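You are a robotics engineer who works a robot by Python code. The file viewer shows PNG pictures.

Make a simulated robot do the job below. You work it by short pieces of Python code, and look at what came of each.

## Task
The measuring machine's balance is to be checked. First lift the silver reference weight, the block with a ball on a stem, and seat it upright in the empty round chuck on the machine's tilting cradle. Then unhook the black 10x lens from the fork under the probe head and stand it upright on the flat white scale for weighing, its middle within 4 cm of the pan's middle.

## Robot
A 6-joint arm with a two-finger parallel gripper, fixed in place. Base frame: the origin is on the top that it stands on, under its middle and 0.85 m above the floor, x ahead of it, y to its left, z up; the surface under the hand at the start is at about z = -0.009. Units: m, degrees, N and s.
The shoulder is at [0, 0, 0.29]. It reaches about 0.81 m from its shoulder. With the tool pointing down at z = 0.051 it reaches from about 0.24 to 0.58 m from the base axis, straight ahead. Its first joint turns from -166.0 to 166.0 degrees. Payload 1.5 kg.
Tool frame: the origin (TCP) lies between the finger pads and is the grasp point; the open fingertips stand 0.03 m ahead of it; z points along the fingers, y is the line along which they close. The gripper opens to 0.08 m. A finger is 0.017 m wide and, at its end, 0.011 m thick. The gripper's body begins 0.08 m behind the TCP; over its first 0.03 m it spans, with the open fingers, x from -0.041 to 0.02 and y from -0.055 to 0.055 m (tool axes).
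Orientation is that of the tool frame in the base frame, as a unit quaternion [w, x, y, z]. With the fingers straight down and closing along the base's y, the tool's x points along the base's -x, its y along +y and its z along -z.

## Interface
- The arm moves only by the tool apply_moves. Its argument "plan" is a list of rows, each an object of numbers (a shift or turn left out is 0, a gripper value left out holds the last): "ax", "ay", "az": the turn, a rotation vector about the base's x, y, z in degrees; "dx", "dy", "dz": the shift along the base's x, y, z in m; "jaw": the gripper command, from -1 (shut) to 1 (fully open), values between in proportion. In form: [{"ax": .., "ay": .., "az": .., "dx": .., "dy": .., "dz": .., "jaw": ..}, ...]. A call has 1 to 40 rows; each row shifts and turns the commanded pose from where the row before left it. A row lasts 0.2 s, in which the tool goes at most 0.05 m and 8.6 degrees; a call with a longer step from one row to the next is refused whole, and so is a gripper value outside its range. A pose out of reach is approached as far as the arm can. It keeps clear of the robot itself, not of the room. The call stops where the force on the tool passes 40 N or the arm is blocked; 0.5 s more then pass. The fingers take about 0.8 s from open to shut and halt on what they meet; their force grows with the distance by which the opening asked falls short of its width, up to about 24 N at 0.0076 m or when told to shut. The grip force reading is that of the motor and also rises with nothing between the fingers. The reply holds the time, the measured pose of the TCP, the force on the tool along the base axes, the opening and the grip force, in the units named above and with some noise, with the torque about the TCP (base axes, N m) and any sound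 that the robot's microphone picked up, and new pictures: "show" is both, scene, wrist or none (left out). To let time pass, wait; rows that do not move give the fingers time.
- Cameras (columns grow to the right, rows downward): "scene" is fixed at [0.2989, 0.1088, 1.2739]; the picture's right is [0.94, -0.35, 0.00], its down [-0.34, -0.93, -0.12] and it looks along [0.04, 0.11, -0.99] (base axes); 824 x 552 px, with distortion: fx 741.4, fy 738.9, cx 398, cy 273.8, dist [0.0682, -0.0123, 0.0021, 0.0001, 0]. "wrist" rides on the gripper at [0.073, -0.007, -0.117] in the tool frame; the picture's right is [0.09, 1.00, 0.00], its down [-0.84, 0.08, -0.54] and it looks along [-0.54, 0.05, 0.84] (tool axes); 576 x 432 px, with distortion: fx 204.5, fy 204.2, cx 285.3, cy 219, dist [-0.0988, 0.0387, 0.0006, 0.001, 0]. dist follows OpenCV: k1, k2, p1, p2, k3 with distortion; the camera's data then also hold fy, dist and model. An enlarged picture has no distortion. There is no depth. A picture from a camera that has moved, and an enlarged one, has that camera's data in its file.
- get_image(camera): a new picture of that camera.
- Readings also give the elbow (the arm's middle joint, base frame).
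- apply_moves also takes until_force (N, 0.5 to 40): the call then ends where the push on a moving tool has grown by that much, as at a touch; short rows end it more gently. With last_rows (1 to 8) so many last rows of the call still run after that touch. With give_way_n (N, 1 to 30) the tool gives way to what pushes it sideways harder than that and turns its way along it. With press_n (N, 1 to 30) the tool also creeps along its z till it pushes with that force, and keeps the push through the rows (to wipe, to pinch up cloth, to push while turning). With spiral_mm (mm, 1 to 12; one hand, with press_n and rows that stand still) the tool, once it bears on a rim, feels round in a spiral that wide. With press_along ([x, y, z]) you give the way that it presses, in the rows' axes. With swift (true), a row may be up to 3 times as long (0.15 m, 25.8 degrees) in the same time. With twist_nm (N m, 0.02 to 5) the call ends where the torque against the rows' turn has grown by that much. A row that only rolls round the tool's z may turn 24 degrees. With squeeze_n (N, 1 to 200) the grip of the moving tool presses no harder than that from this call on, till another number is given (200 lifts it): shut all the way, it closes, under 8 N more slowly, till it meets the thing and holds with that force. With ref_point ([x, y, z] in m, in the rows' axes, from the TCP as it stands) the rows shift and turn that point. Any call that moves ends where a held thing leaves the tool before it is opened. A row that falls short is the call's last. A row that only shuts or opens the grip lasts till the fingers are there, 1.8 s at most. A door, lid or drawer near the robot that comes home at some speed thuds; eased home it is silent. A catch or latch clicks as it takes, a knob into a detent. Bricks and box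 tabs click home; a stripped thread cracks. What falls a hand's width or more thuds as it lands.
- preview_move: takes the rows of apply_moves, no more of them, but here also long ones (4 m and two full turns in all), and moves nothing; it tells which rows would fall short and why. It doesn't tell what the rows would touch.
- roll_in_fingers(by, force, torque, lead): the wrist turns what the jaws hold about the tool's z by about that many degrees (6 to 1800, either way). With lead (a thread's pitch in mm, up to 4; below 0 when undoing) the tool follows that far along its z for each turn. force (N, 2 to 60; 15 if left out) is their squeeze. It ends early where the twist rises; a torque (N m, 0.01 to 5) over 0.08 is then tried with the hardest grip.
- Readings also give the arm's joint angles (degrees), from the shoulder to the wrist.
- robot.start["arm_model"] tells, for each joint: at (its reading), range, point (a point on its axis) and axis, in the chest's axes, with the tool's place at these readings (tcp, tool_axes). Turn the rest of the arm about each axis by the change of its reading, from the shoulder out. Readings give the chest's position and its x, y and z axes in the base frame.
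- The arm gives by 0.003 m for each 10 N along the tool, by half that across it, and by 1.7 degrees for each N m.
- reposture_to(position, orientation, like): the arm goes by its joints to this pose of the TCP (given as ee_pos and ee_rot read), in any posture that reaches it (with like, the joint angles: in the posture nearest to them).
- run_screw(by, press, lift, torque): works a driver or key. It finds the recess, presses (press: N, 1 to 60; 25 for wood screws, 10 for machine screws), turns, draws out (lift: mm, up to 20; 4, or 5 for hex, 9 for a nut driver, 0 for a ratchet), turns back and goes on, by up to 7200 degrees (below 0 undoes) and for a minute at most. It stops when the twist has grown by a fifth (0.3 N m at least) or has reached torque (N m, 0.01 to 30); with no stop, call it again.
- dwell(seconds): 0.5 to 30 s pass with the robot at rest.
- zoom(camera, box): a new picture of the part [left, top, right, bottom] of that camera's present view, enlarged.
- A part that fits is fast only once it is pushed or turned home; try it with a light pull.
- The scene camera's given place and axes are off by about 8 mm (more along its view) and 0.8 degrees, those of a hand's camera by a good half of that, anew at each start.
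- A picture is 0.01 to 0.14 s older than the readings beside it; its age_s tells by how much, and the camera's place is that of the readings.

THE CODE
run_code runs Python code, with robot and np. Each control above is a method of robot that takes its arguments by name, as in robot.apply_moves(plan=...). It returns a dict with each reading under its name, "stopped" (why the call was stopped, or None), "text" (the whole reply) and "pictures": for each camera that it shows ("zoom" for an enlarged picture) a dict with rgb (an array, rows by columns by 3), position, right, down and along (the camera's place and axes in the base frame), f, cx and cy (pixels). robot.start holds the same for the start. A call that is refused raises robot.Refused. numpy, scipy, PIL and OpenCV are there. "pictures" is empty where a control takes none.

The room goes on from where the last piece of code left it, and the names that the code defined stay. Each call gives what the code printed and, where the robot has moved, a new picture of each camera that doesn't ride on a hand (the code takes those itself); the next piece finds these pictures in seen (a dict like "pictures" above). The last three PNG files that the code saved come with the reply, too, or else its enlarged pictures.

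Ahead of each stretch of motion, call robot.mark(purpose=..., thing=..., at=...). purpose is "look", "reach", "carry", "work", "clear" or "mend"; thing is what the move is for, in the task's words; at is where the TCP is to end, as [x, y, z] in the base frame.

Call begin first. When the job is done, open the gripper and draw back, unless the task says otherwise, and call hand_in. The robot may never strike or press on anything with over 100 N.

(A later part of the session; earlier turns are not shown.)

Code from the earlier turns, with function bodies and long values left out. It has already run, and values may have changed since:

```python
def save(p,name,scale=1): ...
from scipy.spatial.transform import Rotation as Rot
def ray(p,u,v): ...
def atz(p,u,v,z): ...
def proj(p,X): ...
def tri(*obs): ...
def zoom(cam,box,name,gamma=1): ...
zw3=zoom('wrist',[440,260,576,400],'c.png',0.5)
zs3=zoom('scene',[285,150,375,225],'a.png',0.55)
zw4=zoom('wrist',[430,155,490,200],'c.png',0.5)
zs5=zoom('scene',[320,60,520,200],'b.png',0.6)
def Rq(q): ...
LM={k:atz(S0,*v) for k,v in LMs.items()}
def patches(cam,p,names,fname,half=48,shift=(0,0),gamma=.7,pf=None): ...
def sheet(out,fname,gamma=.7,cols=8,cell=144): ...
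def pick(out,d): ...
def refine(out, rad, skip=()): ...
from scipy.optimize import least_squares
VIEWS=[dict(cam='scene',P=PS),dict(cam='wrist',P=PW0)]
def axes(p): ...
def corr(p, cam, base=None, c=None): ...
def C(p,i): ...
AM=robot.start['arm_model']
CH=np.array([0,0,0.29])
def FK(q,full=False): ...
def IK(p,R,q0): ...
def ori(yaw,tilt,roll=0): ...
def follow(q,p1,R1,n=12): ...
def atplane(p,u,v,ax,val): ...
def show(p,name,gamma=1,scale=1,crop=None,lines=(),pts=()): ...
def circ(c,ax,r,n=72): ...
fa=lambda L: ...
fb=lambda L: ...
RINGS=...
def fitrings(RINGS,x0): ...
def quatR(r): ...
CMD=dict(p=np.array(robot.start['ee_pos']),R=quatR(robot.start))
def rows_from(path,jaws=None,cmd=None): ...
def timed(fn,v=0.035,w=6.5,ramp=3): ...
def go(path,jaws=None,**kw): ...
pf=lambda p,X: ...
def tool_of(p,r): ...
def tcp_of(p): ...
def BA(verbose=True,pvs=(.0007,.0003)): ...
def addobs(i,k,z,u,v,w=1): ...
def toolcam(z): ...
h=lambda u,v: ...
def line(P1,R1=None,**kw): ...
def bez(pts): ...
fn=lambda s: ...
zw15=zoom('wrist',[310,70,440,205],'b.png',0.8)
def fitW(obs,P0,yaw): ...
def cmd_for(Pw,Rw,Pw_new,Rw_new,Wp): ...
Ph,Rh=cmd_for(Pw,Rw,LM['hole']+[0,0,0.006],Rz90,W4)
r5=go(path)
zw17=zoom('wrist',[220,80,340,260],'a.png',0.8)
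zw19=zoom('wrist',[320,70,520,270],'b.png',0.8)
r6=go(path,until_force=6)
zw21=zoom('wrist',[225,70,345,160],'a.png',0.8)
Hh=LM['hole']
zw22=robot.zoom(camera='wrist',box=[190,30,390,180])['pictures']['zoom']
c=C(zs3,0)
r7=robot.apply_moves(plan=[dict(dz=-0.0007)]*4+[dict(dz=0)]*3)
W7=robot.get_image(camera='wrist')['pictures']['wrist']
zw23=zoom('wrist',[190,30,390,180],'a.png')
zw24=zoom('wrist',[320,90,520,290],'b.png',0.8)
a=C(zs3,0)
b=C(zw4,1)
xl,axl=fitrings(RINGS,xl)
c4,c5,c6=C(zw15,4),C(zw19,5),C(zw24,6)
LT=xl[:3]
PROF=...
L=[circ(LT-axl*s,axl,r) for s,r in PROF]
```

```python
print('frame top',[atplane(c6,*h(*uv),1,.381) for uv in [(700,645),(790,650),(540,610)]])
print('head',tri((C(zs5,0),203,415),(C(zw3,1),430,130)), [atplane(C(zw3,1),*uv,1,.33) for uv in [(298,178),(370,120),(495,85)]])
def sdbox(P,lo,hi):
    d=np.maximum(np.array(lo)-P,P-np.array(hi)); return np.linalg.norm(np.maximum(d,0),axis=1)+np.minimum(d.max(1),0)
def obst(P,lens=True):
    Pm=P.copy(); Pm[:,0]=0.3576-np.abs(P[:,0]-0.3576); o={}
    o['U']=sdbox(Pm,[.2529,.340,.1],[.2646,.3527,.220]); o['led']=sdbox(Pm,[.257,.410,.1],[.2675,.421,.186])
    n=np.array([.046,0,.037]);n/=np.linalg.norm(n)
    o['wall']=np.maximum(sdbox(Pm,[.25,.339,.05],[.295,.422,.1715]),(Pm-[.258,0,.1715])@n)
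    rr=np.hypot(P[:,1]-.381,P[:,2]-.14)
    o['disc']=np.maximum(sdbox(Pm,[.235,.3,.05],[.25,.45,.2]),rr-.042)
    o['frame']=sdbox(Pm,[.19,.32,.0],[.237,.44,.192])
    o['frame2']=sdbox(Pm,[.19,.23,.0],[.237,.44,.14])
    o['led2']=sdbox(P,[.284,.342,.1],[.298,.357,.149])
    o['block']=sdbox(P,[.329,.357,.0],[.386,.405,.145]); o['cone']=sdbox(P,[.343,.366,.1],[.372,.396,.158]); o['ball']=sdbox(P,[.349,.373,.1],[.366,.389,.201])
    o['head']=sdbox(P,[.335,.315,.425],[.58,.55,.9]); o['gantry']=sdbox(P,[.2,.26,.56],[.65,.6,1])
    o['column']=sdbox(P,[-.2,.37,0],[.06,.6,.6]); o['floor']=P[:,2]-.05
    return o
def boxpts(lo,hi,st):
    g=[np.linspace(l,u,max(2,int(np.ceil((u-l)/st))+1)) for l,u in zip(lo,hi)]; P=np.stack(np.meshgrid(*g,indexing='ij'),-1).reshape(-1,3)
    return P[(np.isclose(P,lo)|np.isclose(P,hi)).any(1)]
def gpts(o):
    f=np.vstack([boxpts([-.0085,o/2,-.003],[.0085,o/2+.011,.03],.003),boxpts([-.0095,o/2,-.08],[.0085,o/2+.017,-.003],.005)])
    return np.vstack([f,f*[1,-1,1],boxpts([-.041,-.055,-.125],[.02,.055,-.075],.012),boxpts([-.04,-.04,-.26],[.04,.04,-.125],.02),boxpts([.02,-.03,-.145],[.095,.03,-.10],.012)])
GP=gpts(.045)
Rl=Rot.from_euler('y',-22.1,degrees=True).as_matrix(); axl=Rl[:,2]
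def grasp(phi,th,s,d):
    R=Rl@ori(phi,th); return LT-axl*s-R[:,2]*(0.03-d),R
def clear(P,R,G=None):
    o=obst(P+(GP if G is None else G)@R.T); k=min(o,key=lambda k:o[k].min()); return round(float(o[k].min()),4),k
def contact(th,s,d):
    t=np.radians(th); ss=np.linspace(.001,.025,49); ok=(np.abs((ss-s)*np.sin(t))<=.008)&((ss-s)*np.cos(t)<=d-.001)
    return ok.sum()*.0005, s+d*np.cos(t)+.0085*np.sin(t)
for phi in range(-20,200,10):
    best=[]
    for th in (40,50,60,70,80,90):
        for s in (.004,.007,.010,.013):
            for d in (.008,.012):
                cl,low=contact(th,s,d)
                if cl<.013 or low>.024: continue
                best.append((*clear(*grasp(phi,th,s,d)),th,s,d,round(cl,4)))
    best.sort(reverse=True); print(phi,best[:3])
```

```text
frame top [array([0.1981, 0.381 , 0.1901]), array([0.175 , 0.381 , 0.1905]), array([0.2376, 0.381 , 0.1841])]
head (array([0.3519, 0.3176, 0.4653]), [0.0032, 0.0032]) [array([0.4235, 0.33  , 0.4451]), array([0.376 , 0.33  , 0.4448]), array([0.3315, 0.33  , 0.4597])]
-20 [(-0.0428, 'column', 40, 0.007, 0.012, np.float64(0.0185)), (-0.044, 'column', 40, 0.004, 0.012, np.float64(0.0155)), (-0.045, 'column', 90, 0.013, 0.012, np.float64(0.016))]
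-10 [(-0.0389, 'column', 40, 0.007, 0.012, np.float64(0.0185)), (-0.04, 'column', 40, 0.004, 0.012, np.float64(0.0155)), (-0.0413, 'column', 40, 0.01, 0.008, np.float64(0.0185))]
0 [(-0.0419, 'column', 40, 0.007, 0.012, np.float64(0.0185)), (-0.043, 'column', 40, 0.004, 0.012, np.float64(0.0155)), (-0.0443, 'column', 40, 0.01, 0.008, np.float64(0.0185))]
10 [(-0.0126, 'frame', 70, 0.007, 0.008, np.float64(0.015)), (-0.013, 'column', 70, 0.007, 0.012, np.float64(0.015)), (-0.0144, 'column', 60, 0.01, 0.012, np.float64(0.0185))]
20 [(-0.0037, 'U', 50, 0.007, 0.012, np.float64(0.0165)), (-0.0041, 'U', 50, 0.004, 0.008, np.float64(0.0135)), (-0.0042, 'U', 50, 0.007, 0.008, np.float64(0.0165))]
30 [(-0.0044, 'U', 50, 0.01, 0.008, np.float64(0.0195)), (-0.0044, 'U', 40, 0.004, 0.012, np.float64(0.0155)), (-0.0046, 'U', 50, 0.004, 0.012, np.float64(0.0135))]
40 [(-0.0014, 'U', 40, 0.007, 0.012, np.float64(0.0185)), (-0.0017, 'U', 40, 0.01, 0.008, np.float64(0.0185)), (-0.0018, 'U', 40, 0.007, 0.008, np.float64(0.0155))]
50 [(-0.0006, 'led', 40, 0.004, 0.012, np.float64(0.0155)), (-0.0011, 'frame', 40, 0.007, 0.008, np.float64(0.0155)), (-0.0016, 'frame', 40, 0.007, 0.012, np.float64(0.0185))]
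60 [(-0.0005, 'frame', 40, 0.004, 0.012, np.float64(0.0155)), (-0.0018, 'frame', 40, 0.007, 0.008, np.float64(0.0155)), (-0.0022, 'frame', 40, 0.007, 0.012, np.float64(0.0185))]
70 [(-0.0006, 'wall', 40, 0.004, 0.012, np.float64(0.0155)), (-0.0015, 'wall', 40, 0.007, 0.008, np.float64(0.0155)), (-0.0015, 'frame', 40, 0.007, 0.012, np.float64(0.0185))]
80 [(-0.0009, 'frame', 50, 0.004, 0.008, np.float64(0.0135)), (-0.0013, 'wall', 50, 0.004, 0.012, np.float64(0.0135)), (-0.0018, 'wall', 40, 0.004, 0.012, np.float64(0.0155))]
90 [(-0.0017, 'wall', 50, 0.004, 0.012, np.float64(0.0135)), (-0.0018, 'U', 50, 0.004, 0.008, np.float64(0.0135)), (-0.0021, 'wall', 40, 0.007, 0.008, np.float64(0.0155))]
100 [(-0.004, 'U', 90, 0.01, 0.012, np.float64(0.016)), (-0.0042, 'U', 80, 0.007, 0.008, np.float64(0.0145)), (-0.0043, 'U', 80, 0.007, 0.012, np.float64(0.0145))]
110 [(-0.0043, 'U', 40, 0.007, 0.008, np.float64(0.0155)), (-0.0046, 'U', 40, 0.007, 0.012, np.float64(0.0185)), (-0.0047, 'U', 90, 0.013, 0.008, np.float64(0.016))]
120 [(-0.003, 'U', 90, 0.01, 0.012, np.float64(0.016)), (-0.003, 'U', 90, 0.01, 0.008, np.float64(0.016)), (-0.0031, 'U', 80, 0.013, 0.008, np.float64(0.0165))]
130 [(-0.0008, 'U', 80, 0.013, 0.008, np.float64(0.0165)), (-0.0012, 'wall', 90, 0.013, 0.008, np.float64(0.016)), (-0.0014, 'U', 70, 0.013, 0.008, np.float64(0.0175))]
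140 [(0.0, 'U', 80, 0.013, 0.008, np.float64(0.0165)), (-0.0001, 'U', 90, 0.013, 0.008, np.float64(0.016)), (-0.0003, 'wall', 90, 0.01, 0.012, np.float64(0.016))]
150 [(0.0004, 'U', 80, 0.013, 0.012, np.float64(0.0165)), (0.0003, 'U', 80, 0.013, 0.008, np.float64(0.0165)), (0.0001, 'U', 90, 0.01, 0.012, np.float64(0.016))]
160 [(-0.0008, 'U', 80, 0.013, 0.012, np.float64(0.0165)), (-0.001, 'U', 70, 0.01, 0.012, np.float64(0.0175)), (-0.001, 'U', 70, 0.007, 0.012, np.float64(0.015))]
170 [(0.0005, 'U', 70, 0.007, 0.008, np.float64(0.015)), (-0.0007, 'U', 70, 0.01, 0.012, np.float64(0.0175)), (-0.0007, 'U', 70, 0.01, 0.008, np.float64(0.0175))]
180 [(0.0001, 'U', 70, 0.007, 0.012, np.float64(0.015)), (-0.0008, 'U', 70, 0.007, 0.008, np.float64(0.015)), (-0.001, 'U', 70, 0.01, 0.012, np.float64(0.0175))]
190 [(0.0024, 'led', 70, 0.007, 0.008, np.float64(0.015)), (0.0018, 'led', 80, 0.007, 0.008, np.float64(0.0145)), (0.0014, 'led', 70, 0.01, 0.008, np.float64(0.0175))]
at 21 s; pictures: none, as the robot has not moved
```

```python
zs13=robot.zoom(camera='scene',box=[320,160,530,340])['pictures']['zoom']; P_,R_,pts=FK(r7['joint angles'],True)
show(C(zs13,0),'a.png',1.2,1.3,lines=[circ(pts[5],[0,0,1],.04),circ(P_-R_[:,2]*.145,R_[:,2],.04),P_+np.array([[-.041,-.055,-.08],[-.041,.055,-.08],[-.041,.055,-.11],[-.041,-.055,-.11],[-.041,-.055,-.08]])@R_.T],pts=[pts[5],P_])
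def gparts(o):
    f=np.vstack([boxpts([-.0085,o/2,-.003],[.0085,o/2+.011,.03],.003),boxpts([-.0095,o/2,-.08],[.0085,o/2+.017,-.003],.005)])
    return np.vstack([f,f*[1,-1,1]])
t_=np.linspace(0,2*np.pi,16,endpoint=False)
cyl=lambda r,zs:np.vstack([np.stack([r*np.cos(t_),r*np.sin(t_),0*t_+z],1) for z in zs])
BODY=np.vstack([boxpts([-.041,-.055,-.125],[.02,.055,-.075],.012),cyl(.042,[-.125,-.14,-.155]),cyl(.033,[-.17,-.19]),boxpts([.02,-.025,-.14],[.09,.025,-.10],.012)]+[cyl(.04*np.cos(a),[-.225+.04*np.sin(a)]) for a in np.linspace(-1.5,1.5,9)])
Fn,Ff=gparts(.045),gparts(.060)
for nm,F,cands in [('neck',Fn,[(.013,.006),(.010,.008),(.014,.004)]),('flange',Ff,[(.031,.008)])]:
  for phi in (140,150,155,160,165,170,180):
    for th in (40,50,55,60,65,70):
        s,d=max(cands,key=lambda c:clear(*grasp(phi,th,*c),F)[0]); P,R=grasp(phi,th,s,d)
        cf,cb=clear(P,R,F),clear(P,R,BODY)
        if cf[0]<0.001 or cb[0]<0: continue
        q,e=IK(P,R,[-38,55,0,50,-120,-120,90]); print(nm,phi,th,s,d,cf,cb,(P-R[:,2]*.225).round(3),q.round(0),round(e,3))
```

```text
neck 160 60 0.014 0.004 (0.0012, 'U') (0.0065, 'head') [0.427 0.306 0.379] [ -36.   52.    0.   60. -110. -109.   80.] 0.0
neck 160 65 0.014 0.004 (0.0014, 'U') (0.009, 'U') [0.443 0.302 0.365] [ -34.   55.    0.   55. -104. -116.   83.] 0.0
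neck 165 60 0.014 0.004 (0.0036, 'U') (0.004, 'head') [0.433 0.324 0.382] [ -37.   55.    0.   52. -108. -117.   85.] 0.0
neck 165 65 0.014 0.004 (0.0038, 'U') (0.0093, 'U') [0.449 0.321 0.367] [ -36.   60.    0.   46. -101. -125.   90.] 0.0
neck 170 60 0.014 0.004 (0.0061, 'U') (0.0024, 'head') [0.436 0.343 0.383] [ -38.   60.    0.   42. -105. -127.   91.] 0.0
neck 170 65 0.014 0.004 (0.0063, 'U') (0.0103, 'U') [0.453 0.341 0.369] [ -37.   66.    0.   34.  -93. -138.  100.] 0.0
neck 180 60 0.014 0.004 (0.0088, 'led') (0.0011, 'head') [0.439 0.38  0.384] [ -41.   73.    0.   15.  -78. -164.  123.] 0.022
neck 180 65 0.014 0.004 (0.0093, 'led') (0.0087, 'U') [0.456 0.38  0.37 ] [ -40.   73.    0.   18.  -75. -164.  122.] 0.063
neck 180 70 0.014 0.004 (0.0098, 'led') (0.0026, 'U') [0.471 0.38  0.355] [ -38.   73.    0.   20.  -72. -164.  122.] 0.105
flange 160 50 0.031 0.008 (0.0021, 'wall') (0.0006, 'head') [0.397 0.316 0.385] [ -39.   47.    0.   68. -123.  -94.   74.] 0.0
flange 160 55 0.031 0.008 (0.0025, 'wall') (0.0128, 'head') [0.414 0.311 0.373] [ -37.   50.    0.   64. -117. -100.   75.] 0.0
flange 160 60 0.031 0.008 (0.003, 'U') (0.0071, 'U') [0.431 0.307 0.361] [ -35.   54.    0.   59. -111. -107.   77.] 0.0
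flange 165 55 0.031 0.008 (0.0055, 'wall') (0.0102, 'head') [0.419 0.328 0.375] [ -38.   54.    0.   57. -117. -107.   79.] 0.0
flange 165 60 0.031 0.008 (0.0059, 'U') (0.0071, 'U') [0.437 0.325 0.363] [ -37.   58.    0.   51. -110. -115.   82.] 0.0
flange 170 55 0.031 0.008 (0.0077, 'led2') (0.0087, 'head') [0.423 0.345 0.377] [ -39.   57.    0.   49. -115. -116.   83.] 0.0
flange 170 60 0.031 0.008 (0.0075, 'led2') (0.0072, 'U') [0.44  0.343 0.364] [ -38.   62.    0.   42. -106. -125.   89.] 0.0
flange 180 55 0.031 0.008 (0.0102, 'led2') (0.0074, 'head') [0.426 0.38  0.378] [ -42.   68.    0.   28. -104. -140.   98.] 0.0
flange 180 60 0.031 0.008 (0.01, 'led2') (0.0074, 'U') [0.443 0.38  0.365] [ -41.   77.    0.   12.  -78. -164.  122.] 0.021
flange 180 65 0.031 0.008 (0.0099, 'led2') (0.0026, 'U') [0.46  0.38  0.351] [ -39.   76.    0.   15.  -75. -164.  122.] 0.062
flange 180 70 0.031 0.008 (0.0099, 'led2') (0.0026, 'U') [0.475 0.38  0.336] [ -38.   76.    0.   18.  -72. -164.  121.] 0.104
at 21 s; pictures: a.png
```

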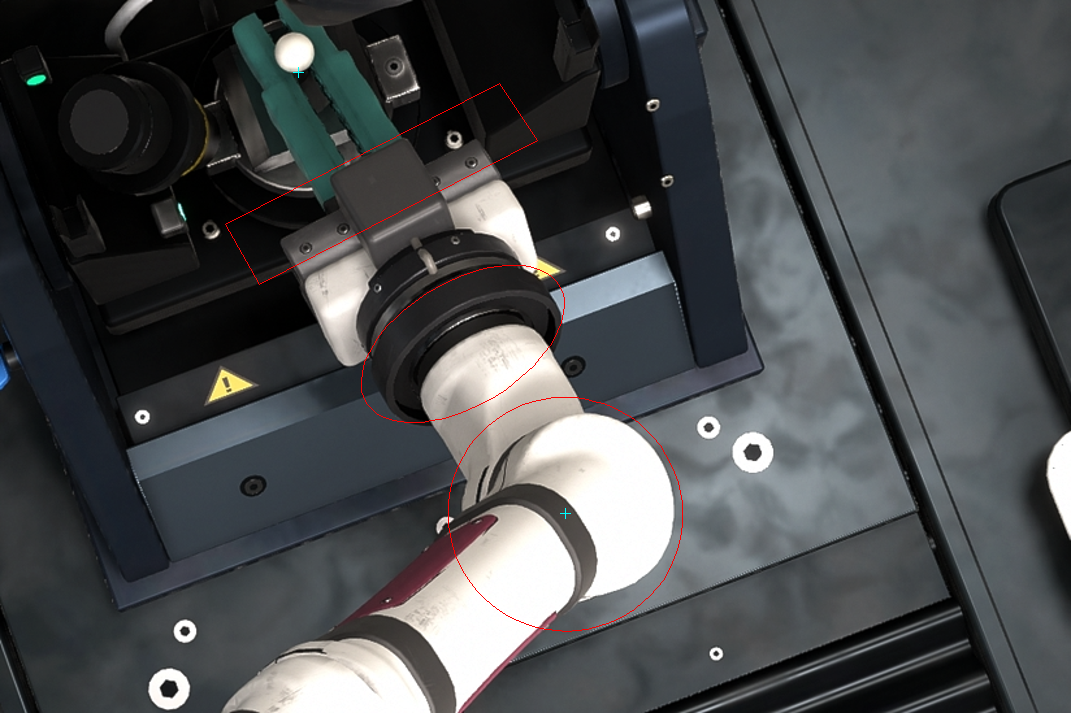

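```python
def unori(R):
    z=R[:,2]; yaw=np.degrees(np.arctan2(z[1],z[0])); tilt=np.degrees(np.arccos(-z[2])); M=ori(yaw,tilt).T@R
    return np.array([yaw,tilt,np.degrees(np.arctan2(M[1,0],M[0,0]))])
SEG=[(0,.0265,.0186),(.0265,.036,.0257),(.036,.060,.0178),(.06,.0885,.0127)]
def sdlens(P):
    d=P-LT; s=-d@axl; r=np.linalg.norm(d+np.outer(s,axl),axis=1); o=[]
    for s0,s1,R in SEG:
        a=np.maximum(s0-s,s-s1); b=r-R; o.append(np.hypot(np.maximum(a,0),np.maximum(b,0))+np.minimum(np.maximum(a,b),0))
    return np.min(o,0)
F0=np.vstack([boxpts([-.0085,0,-.003],[.0085,.011,.03],.009),boxpts([-.0095,0,-.08],[.0085,.017,-.003],.011)])
def hand(o): f=F0+[0,o/2,0]; return np.vstack([f,f*[1,-1,1],BODY])
NF=2*len(F0)
PL,RL=grasp(170,57,.031,.009); print(PL,unori(RL),clear(PL,RL,gparts(.063)),clear(PL,RL,BODY))
P7,R7=FK(r7['joint angles'])
LP=np.vstack([circ(LT-axl*s,axl,r,16) for s,r in [(0,.0185),(.013,.0185),(.0265,.0257),(.036,.0257),(.048,.0178),(.06,.0178),(.07,.0127),(.08,.0127),(.0885,.0075)]]); LPt=(LP-PL)@RL
def evalpath(B,ss,carry=False):
    out=[]
    for s in ss:
        v=B(s); R=ori(*v[3:6]); G=hand(v[6])
        if carry: G=np.vstack([G,LPt])
        P=v[:3]+G@R.T; o=obst(P)
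        if not carry: o['lens']=sdlens(P)
        ks=list(o); D=np.array([o[k] for k in ks]); nb=NF+len(BODY)
        parts=[D[:,:NF].min(1),D[:,NF:nb].min(1)]+([D[:,nb:].min(1)] if carry else [])
        out.append((parts,ks,np.linalg.norm(v[:3]-R[:,2]*.225-CH)))
    return out
SC=np.array([1,1,1,.002,.002,.002,.5])
def optpath(ctrl,carry,need,n=21):
    ctrl=np.array(ctrl,float); ss=np.linspace(0,1,n)
    def mk(x): c=ctrl.copy(); c[1:-1]+=x.reshape(-1,7)/SC*([1]*6+[0 if carry else 1]); return c
    def res(x):
        c=mk(x); r=[x*.03]
        for s,(parts,ks,rw) in zip(ss,evalpath(bez(c),ss,carry)):
            r+=[np.maximum(m-p,0) for p,m in zip(parts,need)]+[[2*max(rw-.560,0)]]
        return np.concatenate(r)*100
    s=least_squares(res,np.zeros(7*(len(ctrl)-2)),diff_step=None,max_nfev=14,x_scale=.01); return mk(s.x)
def report(c,carry,q,n=21):
    B=bez(c); ss=np.linspace(0,1,n)
    for s,(parts,ks,rw) in zip(ss,evalpath(B,ss,carry)):
        v=B(s); q,e=IK(v[:3],ori(*v[3:6]),q); print(round(s,2),v[:3].round(3),v[3:6].round(0),v[6].round(3),[(ks[p.argmin()],round(float(p.min())*1000,1)) for p in parts],q.round(0),round(e,3))
    return q
c0=[[*P7,*unori(R7),.034],[.365,.36,.225,105,64,0,.036],[.35,.36,.26,130,58,0,.06],[.33,.374,.225,160,42,unori(RL)[2],.068],[*PL,*unori(RL),.064]]
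import time; t0=time.time(); cin=optpath(c0,False,(.009,.018)); print(time.time()-t0,cin); qL=report(cin,False,np.array(r7['joint angles']))
```

```text
[0.3034 0.3772 0.1877] [165.431   35.3772  -6.4792] (0.0067, 'led2') (0.014, 'U')
7.9966864585876465 [[  0.3569   0.3774   0.1759  97.6322  63.7742   0.8186   0.034 ]
 [  0.3697   0.3658   0.2403 101.6105  63.023   -0.6145   0.0496]
 [  0.334    0.353    0.2671 124.7747  54.304   -8.2467   0.0588]
 [  0.2781   0.3459   0.2145 144.4372  51.9179 -67.6531   0.136 ]
 [  0.3034   0.3772   0.1877 165.431   35.3772  -6.4792   0.064 ]]
0.0 [0.357 0.377 0.176] [98. 64.  1.] 0.034 [('cone', 0.5), ('U', 34.6)] [-25.  45.   0.  99. -74. -70.  61.] 0.0
0.05 [0.359 0.375 0.188] [99. 64.  0.] 0.037 [('ball', 8.7), ('U', 35.2)] [-24.  43.   0.  98. -77. -71.  64.] 0.0
0.1 [0.359 0.373 0.199] [100.  63.  -0.] 0.04 [('lens', 9.0), ('U', 36.9)] [-24.  42.   0.  96. -79. -72.  67.] 0.0
0.15 [0.358 0.37  0.209] [102.  62.  -1.] 0.043 [('lens', 8.9), ('U', 38.8)] [-24.  42.   0.  94. -82. -74.  69.] 0.0
0.2 [0.356 0.368 0.217] [105.  62.  -3.] 0.047 [('ball', 9.6), ('U', 40.3)] [-23.  41.   0.  92. -85. -77.  71.] 0.0
0.25 [0.354 0.366 0.224] [107.  61.  -5.] 0.051 [('ball', 9.1), ('U', 43.8)] [-23.  41.   0.  90. -87. -79.  72.] 0.0
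0.3 [0.35  0.364 0.23 ] [111.  60.  -7.] 0.055 [('lens', 10.5), ('U', 48.4)] [-23.  41.   0.  88. -89. -82.  72.] 0.0
0.35 [0.345 0.362 0.233] [114.  59. -10.] 0.06 [('lens', 9.5), ('U', 53.6)] [-24.  41.   0.  86. -91. -85.  71.] 0.0
0.4 [0.34  0.36  0.236] [117.  58. -14.] 0.064 [('lens', 10.9), ('U', 59.2)] [-24.  42.   0.  84. -93. -88.  70.] 0.0
0.45 [0.334 0.359 0.237] [121.  57. -17.] 0.069 [('lens', 12.3), ('U', 64.4)] [-25.  42.   0.  81. -94. -92.  68.] 0.0
0.5 [0.328 0.357 0.237] [125.  55. -21.] 0.075 [('U', 13.1), ('U', 55.6)] [-25.  43.   0.  79. -96. -95.  66.] 0.0
0.55 [0.323 0.357 0.235] [129.  54. -24.] 0.08 [('U', 8.7), ('U', 45.5)] [-26.  44.   0.  77. -97. -98.  64.] 0.0
0.6 [0.317 0.356 0.232] [133.  53. -27.] 0.084 [('U', 8.7), ('U', 35.6)] [ -27.   45.    0.   74.  -99. -100.   61.] 0.0
0.65 [0.311 0.356 0.228] [137.  51. -30.] 0.088 [('U', 8.6), ('U', 27.3)] [ -28.   46.    0.   72. -100. -103.   59.] 0.0
0.7 [0.307 0.357 0.224] [141.  50. -32.] 0.091 [('U', 10.2), ('U', 22.9)] [ -30.   48.    0.   70. -101. -105.   58.] 0.0
0.75 [0.303 0.358 0.218] [145.  48. -32.] 0.092 [('U', 12.0), ('U', 21.4)] [ -31.   49.    0.   67. -103. -108.   57.] 0.0
0.8 [0.3   0.36  0.212] [149.  46. -32.] 0.092 [('U', 12.7), ('U', 20.6)] [ -32.   51.    0.   64. -105. -110.   58.] 0.0
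0.85 [0.298 0.363 0.206] [153.  44. -29.] 0.09 [('wall', 10.3), ('U', 18.0)] [ -34.   52.    0.   61. -106. -112.   61.] 0.0
0.9 [0.298 0.367 0.2  ] [157.  41. -24.] 0.085 [('wall', 8.7), ('U', 16.7)] [ -35.   54.    0.   57. -108. -114.   66.] 0.0
0.95 [0.299 0.372 0.193] [161.  38. -17.] 0.076 [('U', 6.9), ('U', 15.1)] [ -37.   56.    0.   52. -110. -116.   74.] 0.0
1.0 [0.303 0.377 0.188] [165.  35.  -6.] 0.064 [('lens', 6.3), ('U', 14.0)] [ -39.   59.    0.   47. -112. -119.   85.] 0.0
at 21 s; pictures: none, as the robot has not moved
```

```python
def optpath(ctrl,carry,need,n=21,mask=(1,1,1,1,1,0,0),reg=.05):
    ctrl=np.array(ctrl,float); ss=np.linspace(0,1,n)
    def mk(x): c=ctrl.copy(); c[1:-1]+=x.reshape(-1,7)/SC*mask; return c
    def res(x):
        c=mk(x); r=[x*reg]
        for s,(parts,ks,rw) in zip(ss,evalpath(bez(c),ss,carry)):
            r+=[np.maximum(m-p,0) for p,m in zip(parts,need)]+[[2*max(rw-.563,0)]]
        return np.concatenate(r)*100
    s=least_squares(res,np.zeros(7*(len(ctrl)-2)),max_nfev=16,x_scale=.01); return mk(s.x)
c0=[[*P7,*unori(R7),.034],[.366,.367,.24,102,63,0,.045],[.345,.36,.27,130,58,-3,.068],[.315,.374,.22,160,44,-6.5,.07],[*PL,*unori(RL),.066]]
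cin=optpath(c0,False,(.009,.016)); print(cin); qL=report(cin,False,np.array(r7['joint angles']))
c1=[[*PL,*unori(RL),.0514],[.306,.377,.21,162,43,-6,.0514],[.315,.375,.25,150,55,-8,.0514],[.33,.35,.29,135,60,-6,.0514],[.36,.29,.29,115,57,0,.0514]]
cout=optpath(c1,True,(.012,.016,.010)); print(cout); qO=report(cout,True,qL)
```

```text
[[  0.3569   0.3774   0.1759  97.6322  63.7742   0.8186   0.034 ]
 [  0.3691   0.3496   0.2504  96.5268  62.9222   0.       0.045 ]
 [  0.3392   0.3038   0.2802 110.09    59.1049  -3.       0.068 ]
 [  0.2994   0.3848   0.1863 166.6845  36.1174  -6.5      0.07  ]
 [  0.3034   0.3772   0.1877 165.431   35.3772  -6.4792   0.066 ]]
0.0 [0.357 0.377 0.176] [98. 64.  1.] 0.034 [('cone', 0.5), ('U', 34.6)] [-25.  45.   0.  99. -74. -70.  61.] 0.0
0.05 [0.359 0.372 0.19 ] [98. 64.  1.] 0.036 [('ball', 8.6), ('U', 39.1)] [-24.  42.   0.  99. -76. -70.  64.] 0.0
0.1 [0.359 0.366 0.203] [98. 63.  0.] 0.039 [('ball', 9.6), ('U', 45.7)] [-23.  41.   0.  99. -78. -71.  66.] 0.0
0.15 [0.359 0.36  0.214] [99. 63.  0.] 0.042 [('ball', 9.3), ('U', 52.5)] [-23.  39.   0.  98. -80. -72.  68.] 0.0
0.2 [0.358 0.355 0.223] [101.  62.  -0.] 0.045 [('ball', 9.3), ('U', 58.3)] [-22.  38.   0.  97. -83. -74.  71.] 0.0
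0.25 [0.355 0.35  0.23 ] [103.  61.  -1.] 0.048 [('ball', 10.4), ('U', 62.6)] [-22.  38.   0.  96. -85. -77.  73.] 0.0
0.3 [0.352 0.347 0.235] [106.  60.  -1.] 0.051 [('ball', 13.0), ('U', 65.5)] [-21.  38.   0.  94. -88. -79.  76.] 0.0
0.35 [0.349 0.345 0.238] [110.  58.  -2.] 0.053 [('ball', 15.0), ('U', 66.6)] [-22.  38.   0.  91. -91. -82.  78.] 0.0
0.4 [0.345 0.344 0.24 ] [114.  57.  -2.] 0.056 [('ball', 16.0), ('U', 65.9)] [-22.  39.   0.  88. -94. -86.  80.] 0.0
0.45 [0.34  0.344 0.239] [119.  55.  -3.] 0.058 [('ball', 15.1), ('U', 63.8)] [-23.  40.   0.  84. -96. -90.  82.] 0.0
0.5 [0.336 0.345 0.237] [124.  53.  -3.] 0.06 [('ball', 12.5), ('U', 61.2)] [-24.  42.   0.  80. -98. -94.  84.] 0.0
0.55 [0.331 0.347 0.233] [129.  51.  -4.] 0.062 [('ball', 8.8), ('U', 59.2)] [ -26.   44.    0.   75. -100.  -98.   85.] 0.0
0.6 [0.326 0.35  0.229] [134.  49.  -4.] 0.064 [('ball', 8.4), ('head', 58.9)] [ -27.   46.    0.   71. -102. -102.   86.] 0.0
0.65 [0.321 0.354 0.223] [140.  47.  -5.] 0.065 [('U', 9.4), ('head', 41.1)] [ -29.   48.    0.   66. -104. -105.   87.] 0.0
0.7 [0.317 0.359 0.216] [146.  44.  -5.] 0.066 [('U', 8.0), ('head', 26.1)] [ -31.   51.    0.   62. -106. -109.   87.] 0.0
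0.75 [0.313 0.364 0.21 ] [151.  42.  -5.] 0.067 [('U', 7.1), ('U', 14.3)] [ -33.   53.    0.   57. -107. -112.   87.] 0.0
0.8 [0.309 0.368 0.203] [156.  40.  -6.] 0.067 [('lens', 6.0), ('U', 9.0)] [ -35.   55.    0.   54. -108. -115.   87.] 0.0
0.85 [0.306 0.373 0.197] [160.  38.  -6.] 0.067 [('U', 6.2), ('U', 11.4)] [ -37.   57.    0.   50. -109. -117.   86.] 0.0
0.9 [0.304 0.376 0.192] [163.  37.  -6.] 0.067 [('U', 6.5), ('U', 12.9)] [ -38.   58.    0.   48. -110. -118.   86.] 0.0
0.95 [0.303 0.378 0.189] [165.  36.  -6.] 0.067 [('lens', 7.2), ('U', 13.7)] [ -39.   59.    0.   47. -111. -119.   85.] 0.0
1.0 [0.303 0.377 0.188] [165.  35.  -6.] 0.066 [('led2', 6.8), ('U', 14.0)] [ -39.   59.    0.   47. -112. -119.   85.] 0.0
[[  0.3034   0.3772   0.1877 165.431   35.3772  -6.4792   0.0514]
 [  0.3196   0.4146   0.2485 142.3526  57.1185  -6.       0.0514]
 [  0.2577   0.3736   0.2614 150.577   68.0693  -8.       0.0514]
 [  0.3258   0.3464   0.2973 135.5466  59.2177  -6.       0.0514]
 [  0.36     0.29     0.29   115.      57.       0.       0.0514]]
0.0 [0.303 0.377 0.188] [165.  35.  -6.] 0.051 [('led2', 6.9), ('U', 14.0), ('wall', -0.5)] [ -39.   59.    0.   47. -112. -119.   85.] 0.0
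0.05 [0.306 0.384 0.199] [161.  40.  -6.] 0.051 [('U', 8.1), ('U', 11.7), ('wall', 5.2)] [ -37.   61.    0.   43. -105. -123.   91.] 0.0
0.1 [0.306 0.388 0.209] [158.  43.  -6.] 0.051 [('U', 10.8), ('head', 12.3), ('led', 6.1)] [ -36.   61.    0.   42.  -99. -125.   95.] 0.0
0.15 [0.305 0.39  0.219] [155.  47.  -6.] 0.051 [('U', 13.9), ('U', 12.5), ('led', 10.0)] [ -35.   61.    0.   43.  -95. -126.   97.] 0.0
0.2 [0.304 0.391 0.227] [153.  50.  -6.] 0.051 [('U', 14.7), ('head', 14.2), ('led', 11.2)] [ -34.   60.    0.   45.  -92. -126.   98.] 0.0
0.25 [0.302 0.39  0.234] [151.  53.  -7.] 0.051 [('U', 14.6), ('U', 15.5), ('led', 9.5)] [ -34.   59.    0.   47.  -90. -125.   98.] 0.0
0.3 [0.3   0.389 0.241] [149.  55.  -7.] 0.051 [('U', 13.6), ('head', 18.2), ('led', 11.0)] [ -33.   57.    0.   50.  -88. -125.   97.] 0.0
0.35 [0.299 0.386 0.248] [148.  57.  -7.] 0.051 [('U', 11.9), ('U', 21.5), ('led', 9.7)] [ -32.   56.    0.   53.  -87. -124.   96.] 0.0
0.4 [0.298 0.382 0.254] [146.  58.  -7.] 0.051 [('U', 12.4), ('U', 25.2), ('led', 12.5)] [ -31.   54.    0.   56.  -86. -123.   95.] 0.0
0.45 [0.298 0.377 0.259] [145.  60.  -7.] 0.051 [('U', 14.7), ('U', 30.6), ('led', 16.9)] [ -30.   53.    0.   58.  -85. -122.   95.] 0.0
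0.5 [0.299 0.372 0.264] [143.  60.  -6.] 0.051 [('U', 18.8), ('U', 36.3), ('U', 22.0)] [ -29.   51.    0.   61.  -85. -122.   94.] 0.0
0.55 [0.302 0.366 0.269] [142.  61.  -6.] 0.051 [('U', 23.7), ('U', 43.2), ('U', 20.8)] [ -28.   50.    0.   63.  -85. -120.   93.] 0.0
0.6 [0.305 0.36  0.274] [140.  61.  -6.] 0.051 [('U', 28.5), ('head', 46.1), ('U', 21.5)] [ -27.   48.    0.   66.  -85. -119.   93.] 0.0
0.65 [0.31  0.353 0.278] [138.  61.  -6.] 0.051 [('U', 33.3), ('head', 46.2), ('U', 23.8)] [ -26.   47.    0.   68.  -86. -118.   92.] 0.0
0.7 [0.315 0.345 0.281] [135.  61.  -5.] 0.051 [('U', 38.6), ('head', 42.4), ('U', 26.8)] [ -25.   45.    0.   70.  -87. -116.   92.] 0.0
0.75 [0.322 0.338 0.285] [133.  60.  -5.] 0.051 [('U', 45.0), ('head', 39.3), ('U', 33.3)] [ -23.   43.    0.   72.  -88. -114.   92.] 0.0
0.8 [0.329 0.329 0.287] [130.  60.  -4.] 0.051 [('U', 52.2), ('head', 40.1), ('ball', 37.6)] [ -22.   42.    0.   74.  -89. -111.   92.] 0.0
0.85 [0.337 0.32  0.289] [126.  59.  -3.] 0.051 [('U', 60.0), ('head', 45.6), ('ball', 39.6)] [ -20.   40.    0.   76.  -90. -109.   92.] 0.0
0.9 [0.345 0.311 0.291] [123.  58.  -2.] 0.051 [('U', 68.3), ('head', 52.6), ('ball', 44.8)] [ -19.   38.    0.   78.  -91. -106.   92.] 0.0
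0.95 [0.353 0.301 0.291] [119.  58.  -1.] 0.051 [('ball', 76.6), ('head', 61.1), ('ball', 52.6)] [ -17.   36.    0.   81.  -92. -102.   91.] 0.0
1.0 [0.36 0.29 0.29] [115.  57.   0.] 0.051 [('U', 82.3), ('head', 71.1), ('ball', 61.6)] [-15.  35.   0.  84. -93. -99.  91.] 0.0
at 21 s; pictures: none, as the robot has not moved
```

```python
jaw=lambda o:o/0.04-1
robot.mark(purpose='clear',thing='silver reference weight',at=[0.355,0.35,0.23])
r=robot.apply_moves(plan=[dict(dz=0.0012),dict(jaw=jaw(.032))]); print(r['text'])
CMD.update(p=np.array([.3565,.3783,FK(r['joint angles'])[0][2]]),R=Rh)
Bi=bez(cin); pose=lambda v:(v[:3],ori(*v[3:6]),v[6])
S1=0.68
pp=timed(lambda s:pose(Bi(s*S1)),v=0.014,w=5,ramp=2)
robot.mark(purpose='reach',thing='black 10x lens',at=[float(x) for x in PL])
r8=go([p[:2] for p in pp],[jaw(p[2]) for p in pp])
W8=robot.get_image(camera='wrist')['pictures']['wrist']; print(tcp_of(W8)[0],FK(r8['joint angles'])[0])
L=[circ(LT-axl*s,axl,r) for s,r in PROF]
show(corr(W8,'wrist'),'a.png',.55,2,lines=L[:4])
zs14=zoom('scene',[270,110,510,290],'b.png',.7)
```

```text
t: 21.8
ee_pos: [0.3598, 0.3783, 0.1743]
ee_rot: [-0.346, 0.634, -0.564, -0.4]
ft_force: [-0.5, 0.2, 0.6]
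wrist_torque: [0.02, 0.0, 0.05]
opening: 0.0324
grasp_force: 0.1
joint angles: [-24.6, 45.0, 0.0, 98.6, -74.2, -69.6, 61.3]
elbow: [0.2129, 0.097, 0.4829]
joints allow a turn about the tool's z of: [110.0, -230.0]
chest position: [-0.0006, -0.0003, 0.2903]
chest axes: [[1.0, 0.0, 0.0], [0.0, 1.0, 0.0], [0.0, 0.0, 1.0]]
t: 25.4
ee_pos: [0.3192, 0.3542, 0.2193]
ee_rot: [-0.134, 0.889, -0.25, -0.359]
ft_force: [0.7, 1.1, 0.8]
wrist_torque: [0.02, 0.0, 0.02]
opening: 0.0658
grasp_force: 0.0
joint angles: [-30.2, 49.7, 0.0, 63.4, -104.9, -108.1, 87.3]
elbow: [0.2152, 0.1255, 0.4617]
joints allow a turn about the tool's z of: [80.0, -260.0]
chest position: [-0.0006, -0.0003, 0.2903]
chest axes: [[1.0, 0.0, 0.0], [0.0, 1.0, 0.0], [0.0, 0.0, 1.0]]
cmd [0.3184 0.357  0.2189] rot err [-0.1055 -0.0435  0.405 ]
[0.3189 0.3543 0.2204] [0.3189 0.3546 0.22  ]
at 25 s; pictures: scene, a.png, b.png
```

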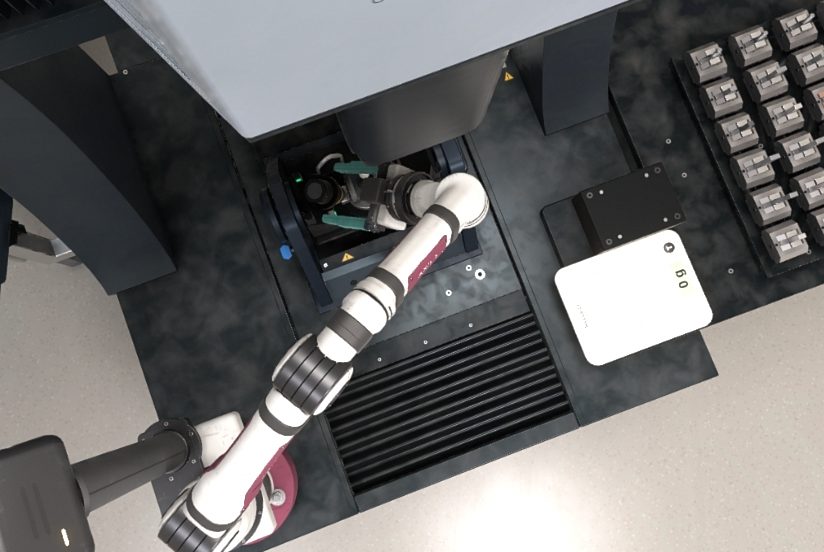

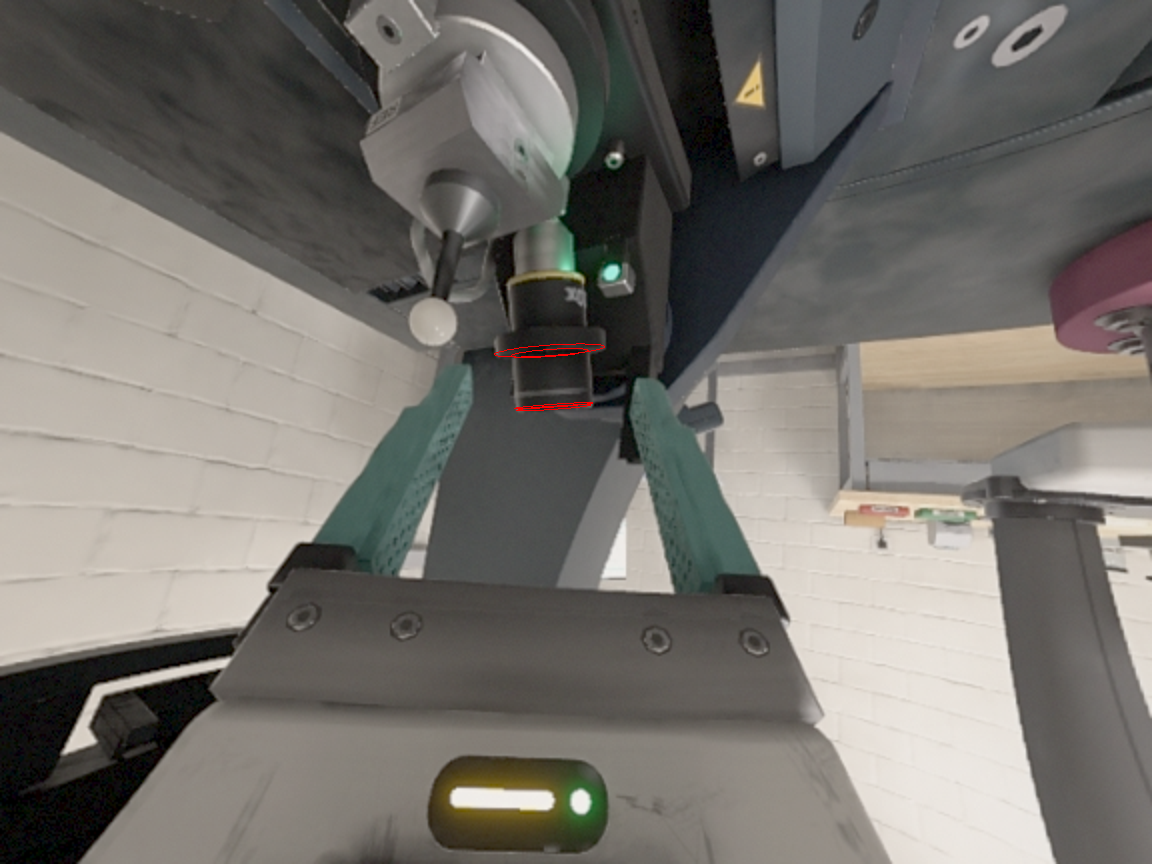

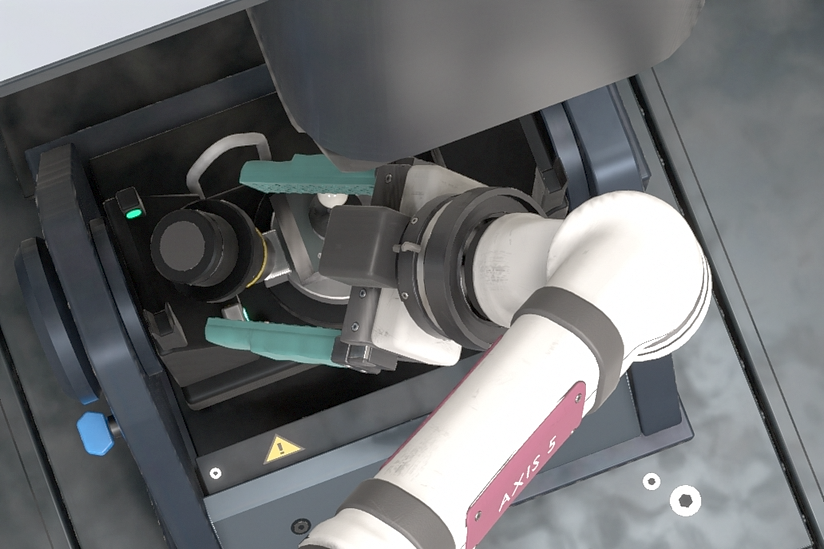

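```python
def axes_at(q):
    T=np.eye(3); out=[]
    for i in range(7):
        a=np.array(AM['axis'][i]); out.append(T@a)
        if i!=2: T=T@Rot.from_rotvec(a/np.linalg.norm(a)*np.radians(q[i]-AM['at'][i])).as_matrix()
    return out
def wl(q):
    w=FK(q,True)[2][5]; A=axes_at(q); print(w,A[4],A[5])
    return [circ(w,[0.1,.15,-1],.04),np.array([w-A[5]*.04,w+A[5]*.06]),circ(w+A[5]*.025,A[5],.036)],[w]
l,p=wl(r8['joint angles']); show(C(zs14,0),'a.png',1.5,2,crop=(420,120,824,420),lines=l,pts=p)
l,p=wl(r7['joint angles']); show(C(zs13,0),'b.png',1.5,2,crop=(250,220,620,520),lines=l,pts=p)
wl(qL); print('elbow',FK(qL,True)[2][3])
zw25=robot.zoom(camera='wrist',box=[170,10,370,220])['pictures']['zoom']
show(corr(zw25,'wrist'),'c.png',.6,2,lines=L,pts=[LM['hole']+[0,0,.0803],LM['cs'],LM['k1'],LM['led2']])
```

```text
[0.4472 0.2603 0.3789] [ 0.795   0.4627 -0.3923] [ 0.2259 -0.1262 -0.966 ]
[0.3837 0.1773 0.2754] [ 0.54    0.2495 -0.8038] [-0.4368  0.0579 -0.8977]
[0.4294 0.3444 0.3712] [ 0.7508  0.6022 -0.2712] [ 0.4075 -0.0869 -0.9091]
elbow [0.2129 0.1707 0.4182]
at 25 s; pictures: a.png, b.png, c.png
```

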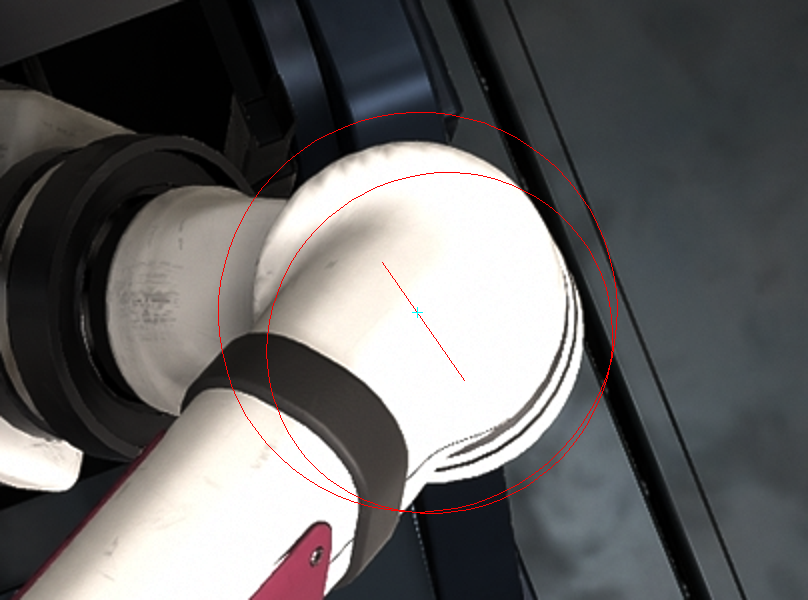

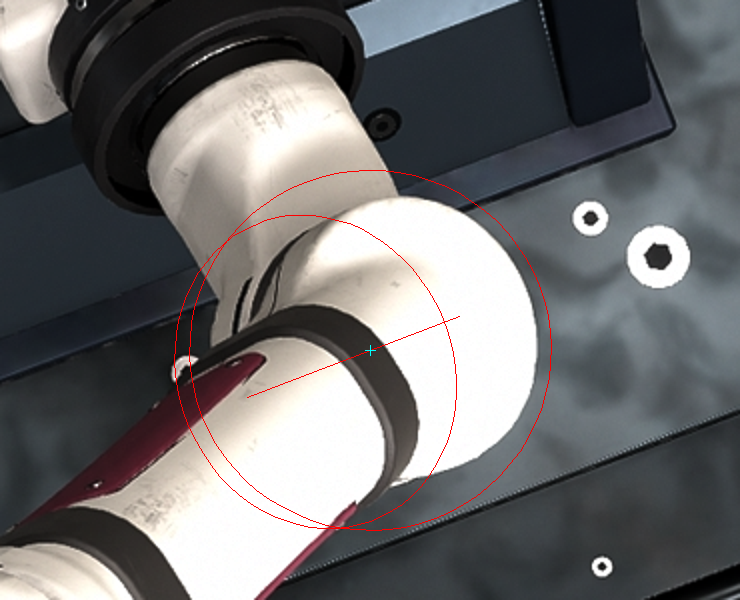

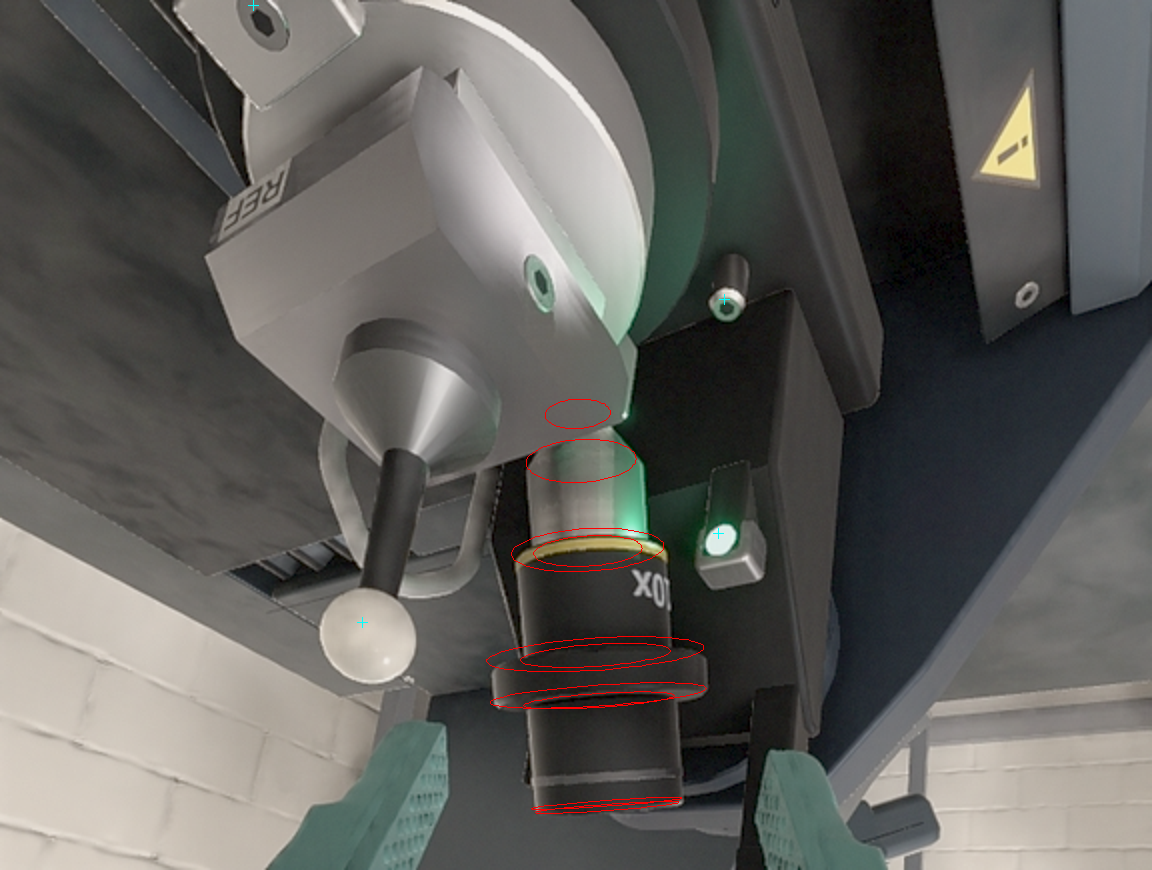

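```python
off=np.array([0,0.0012,0])
def f2(s):
    v=Bi(S1+(1-S1)*s); P,R,o=pose(v); return P+off*min(1,2*s),R,o
pp=timed(f2,v=0.006,w=3.5,ramp=1); print(len(pp))
robot.mark(purpose='reach',thing='black 10x lens',at=[float(x) for x in PL])
r9=go([p[:2] for p in pp],until_force=4)
W9=robot.get_image(camera='wrist')['pictures']['wrist']; print(PL,tcp_of(W9)[0],FK(r9['joint angles'])[0])
zw26=robot.zoom(camera='wrist',box=[190,100,370,240])['pictures']['zoom']
show(zw26,'a.png',.55,2)
zs15=zoom('scene',[270,140,407,232],'b.png',.6)
show(W9,'c.png',.55,2)
```

```text
9
t: 27.6
ee_pos: [0.3053, 0.3774, 0.1882]
ee_rot: [-0.053, 0.95, -0.068, -0.301]
ft_force: [0.4, 0.1, 0.1]
wrist_torque: [0.01, 0.0, 0.04]
opening: 0.0658
grasp_force: 0.0
joint angles: [-38.6, 60.1, 0.0, 44.7, -110.7, -120.9, 86.4]
elbow: [0.2154, 0.171, 0.4131]
joints allow a turn about the tool's z of: [80.0, -250.0]
chest position: [-0.0006, -0.0003, 0.2903]
chest axes: [[1.0, 0.0, 0.0], [0.0, 1.0, 0.0], [0.0, 0.0, 1.0]]
cmd [0.3034 0.3784 0.1877] rot err [-0.2794  0.2831  0.0104]
[0.3034 0.3772 0.1877] [0.3066 0.3777 0.1891] [0.3052 0.377  0.1882]
at 28 s; pictures: scene, a.png, b.png, c.png
```

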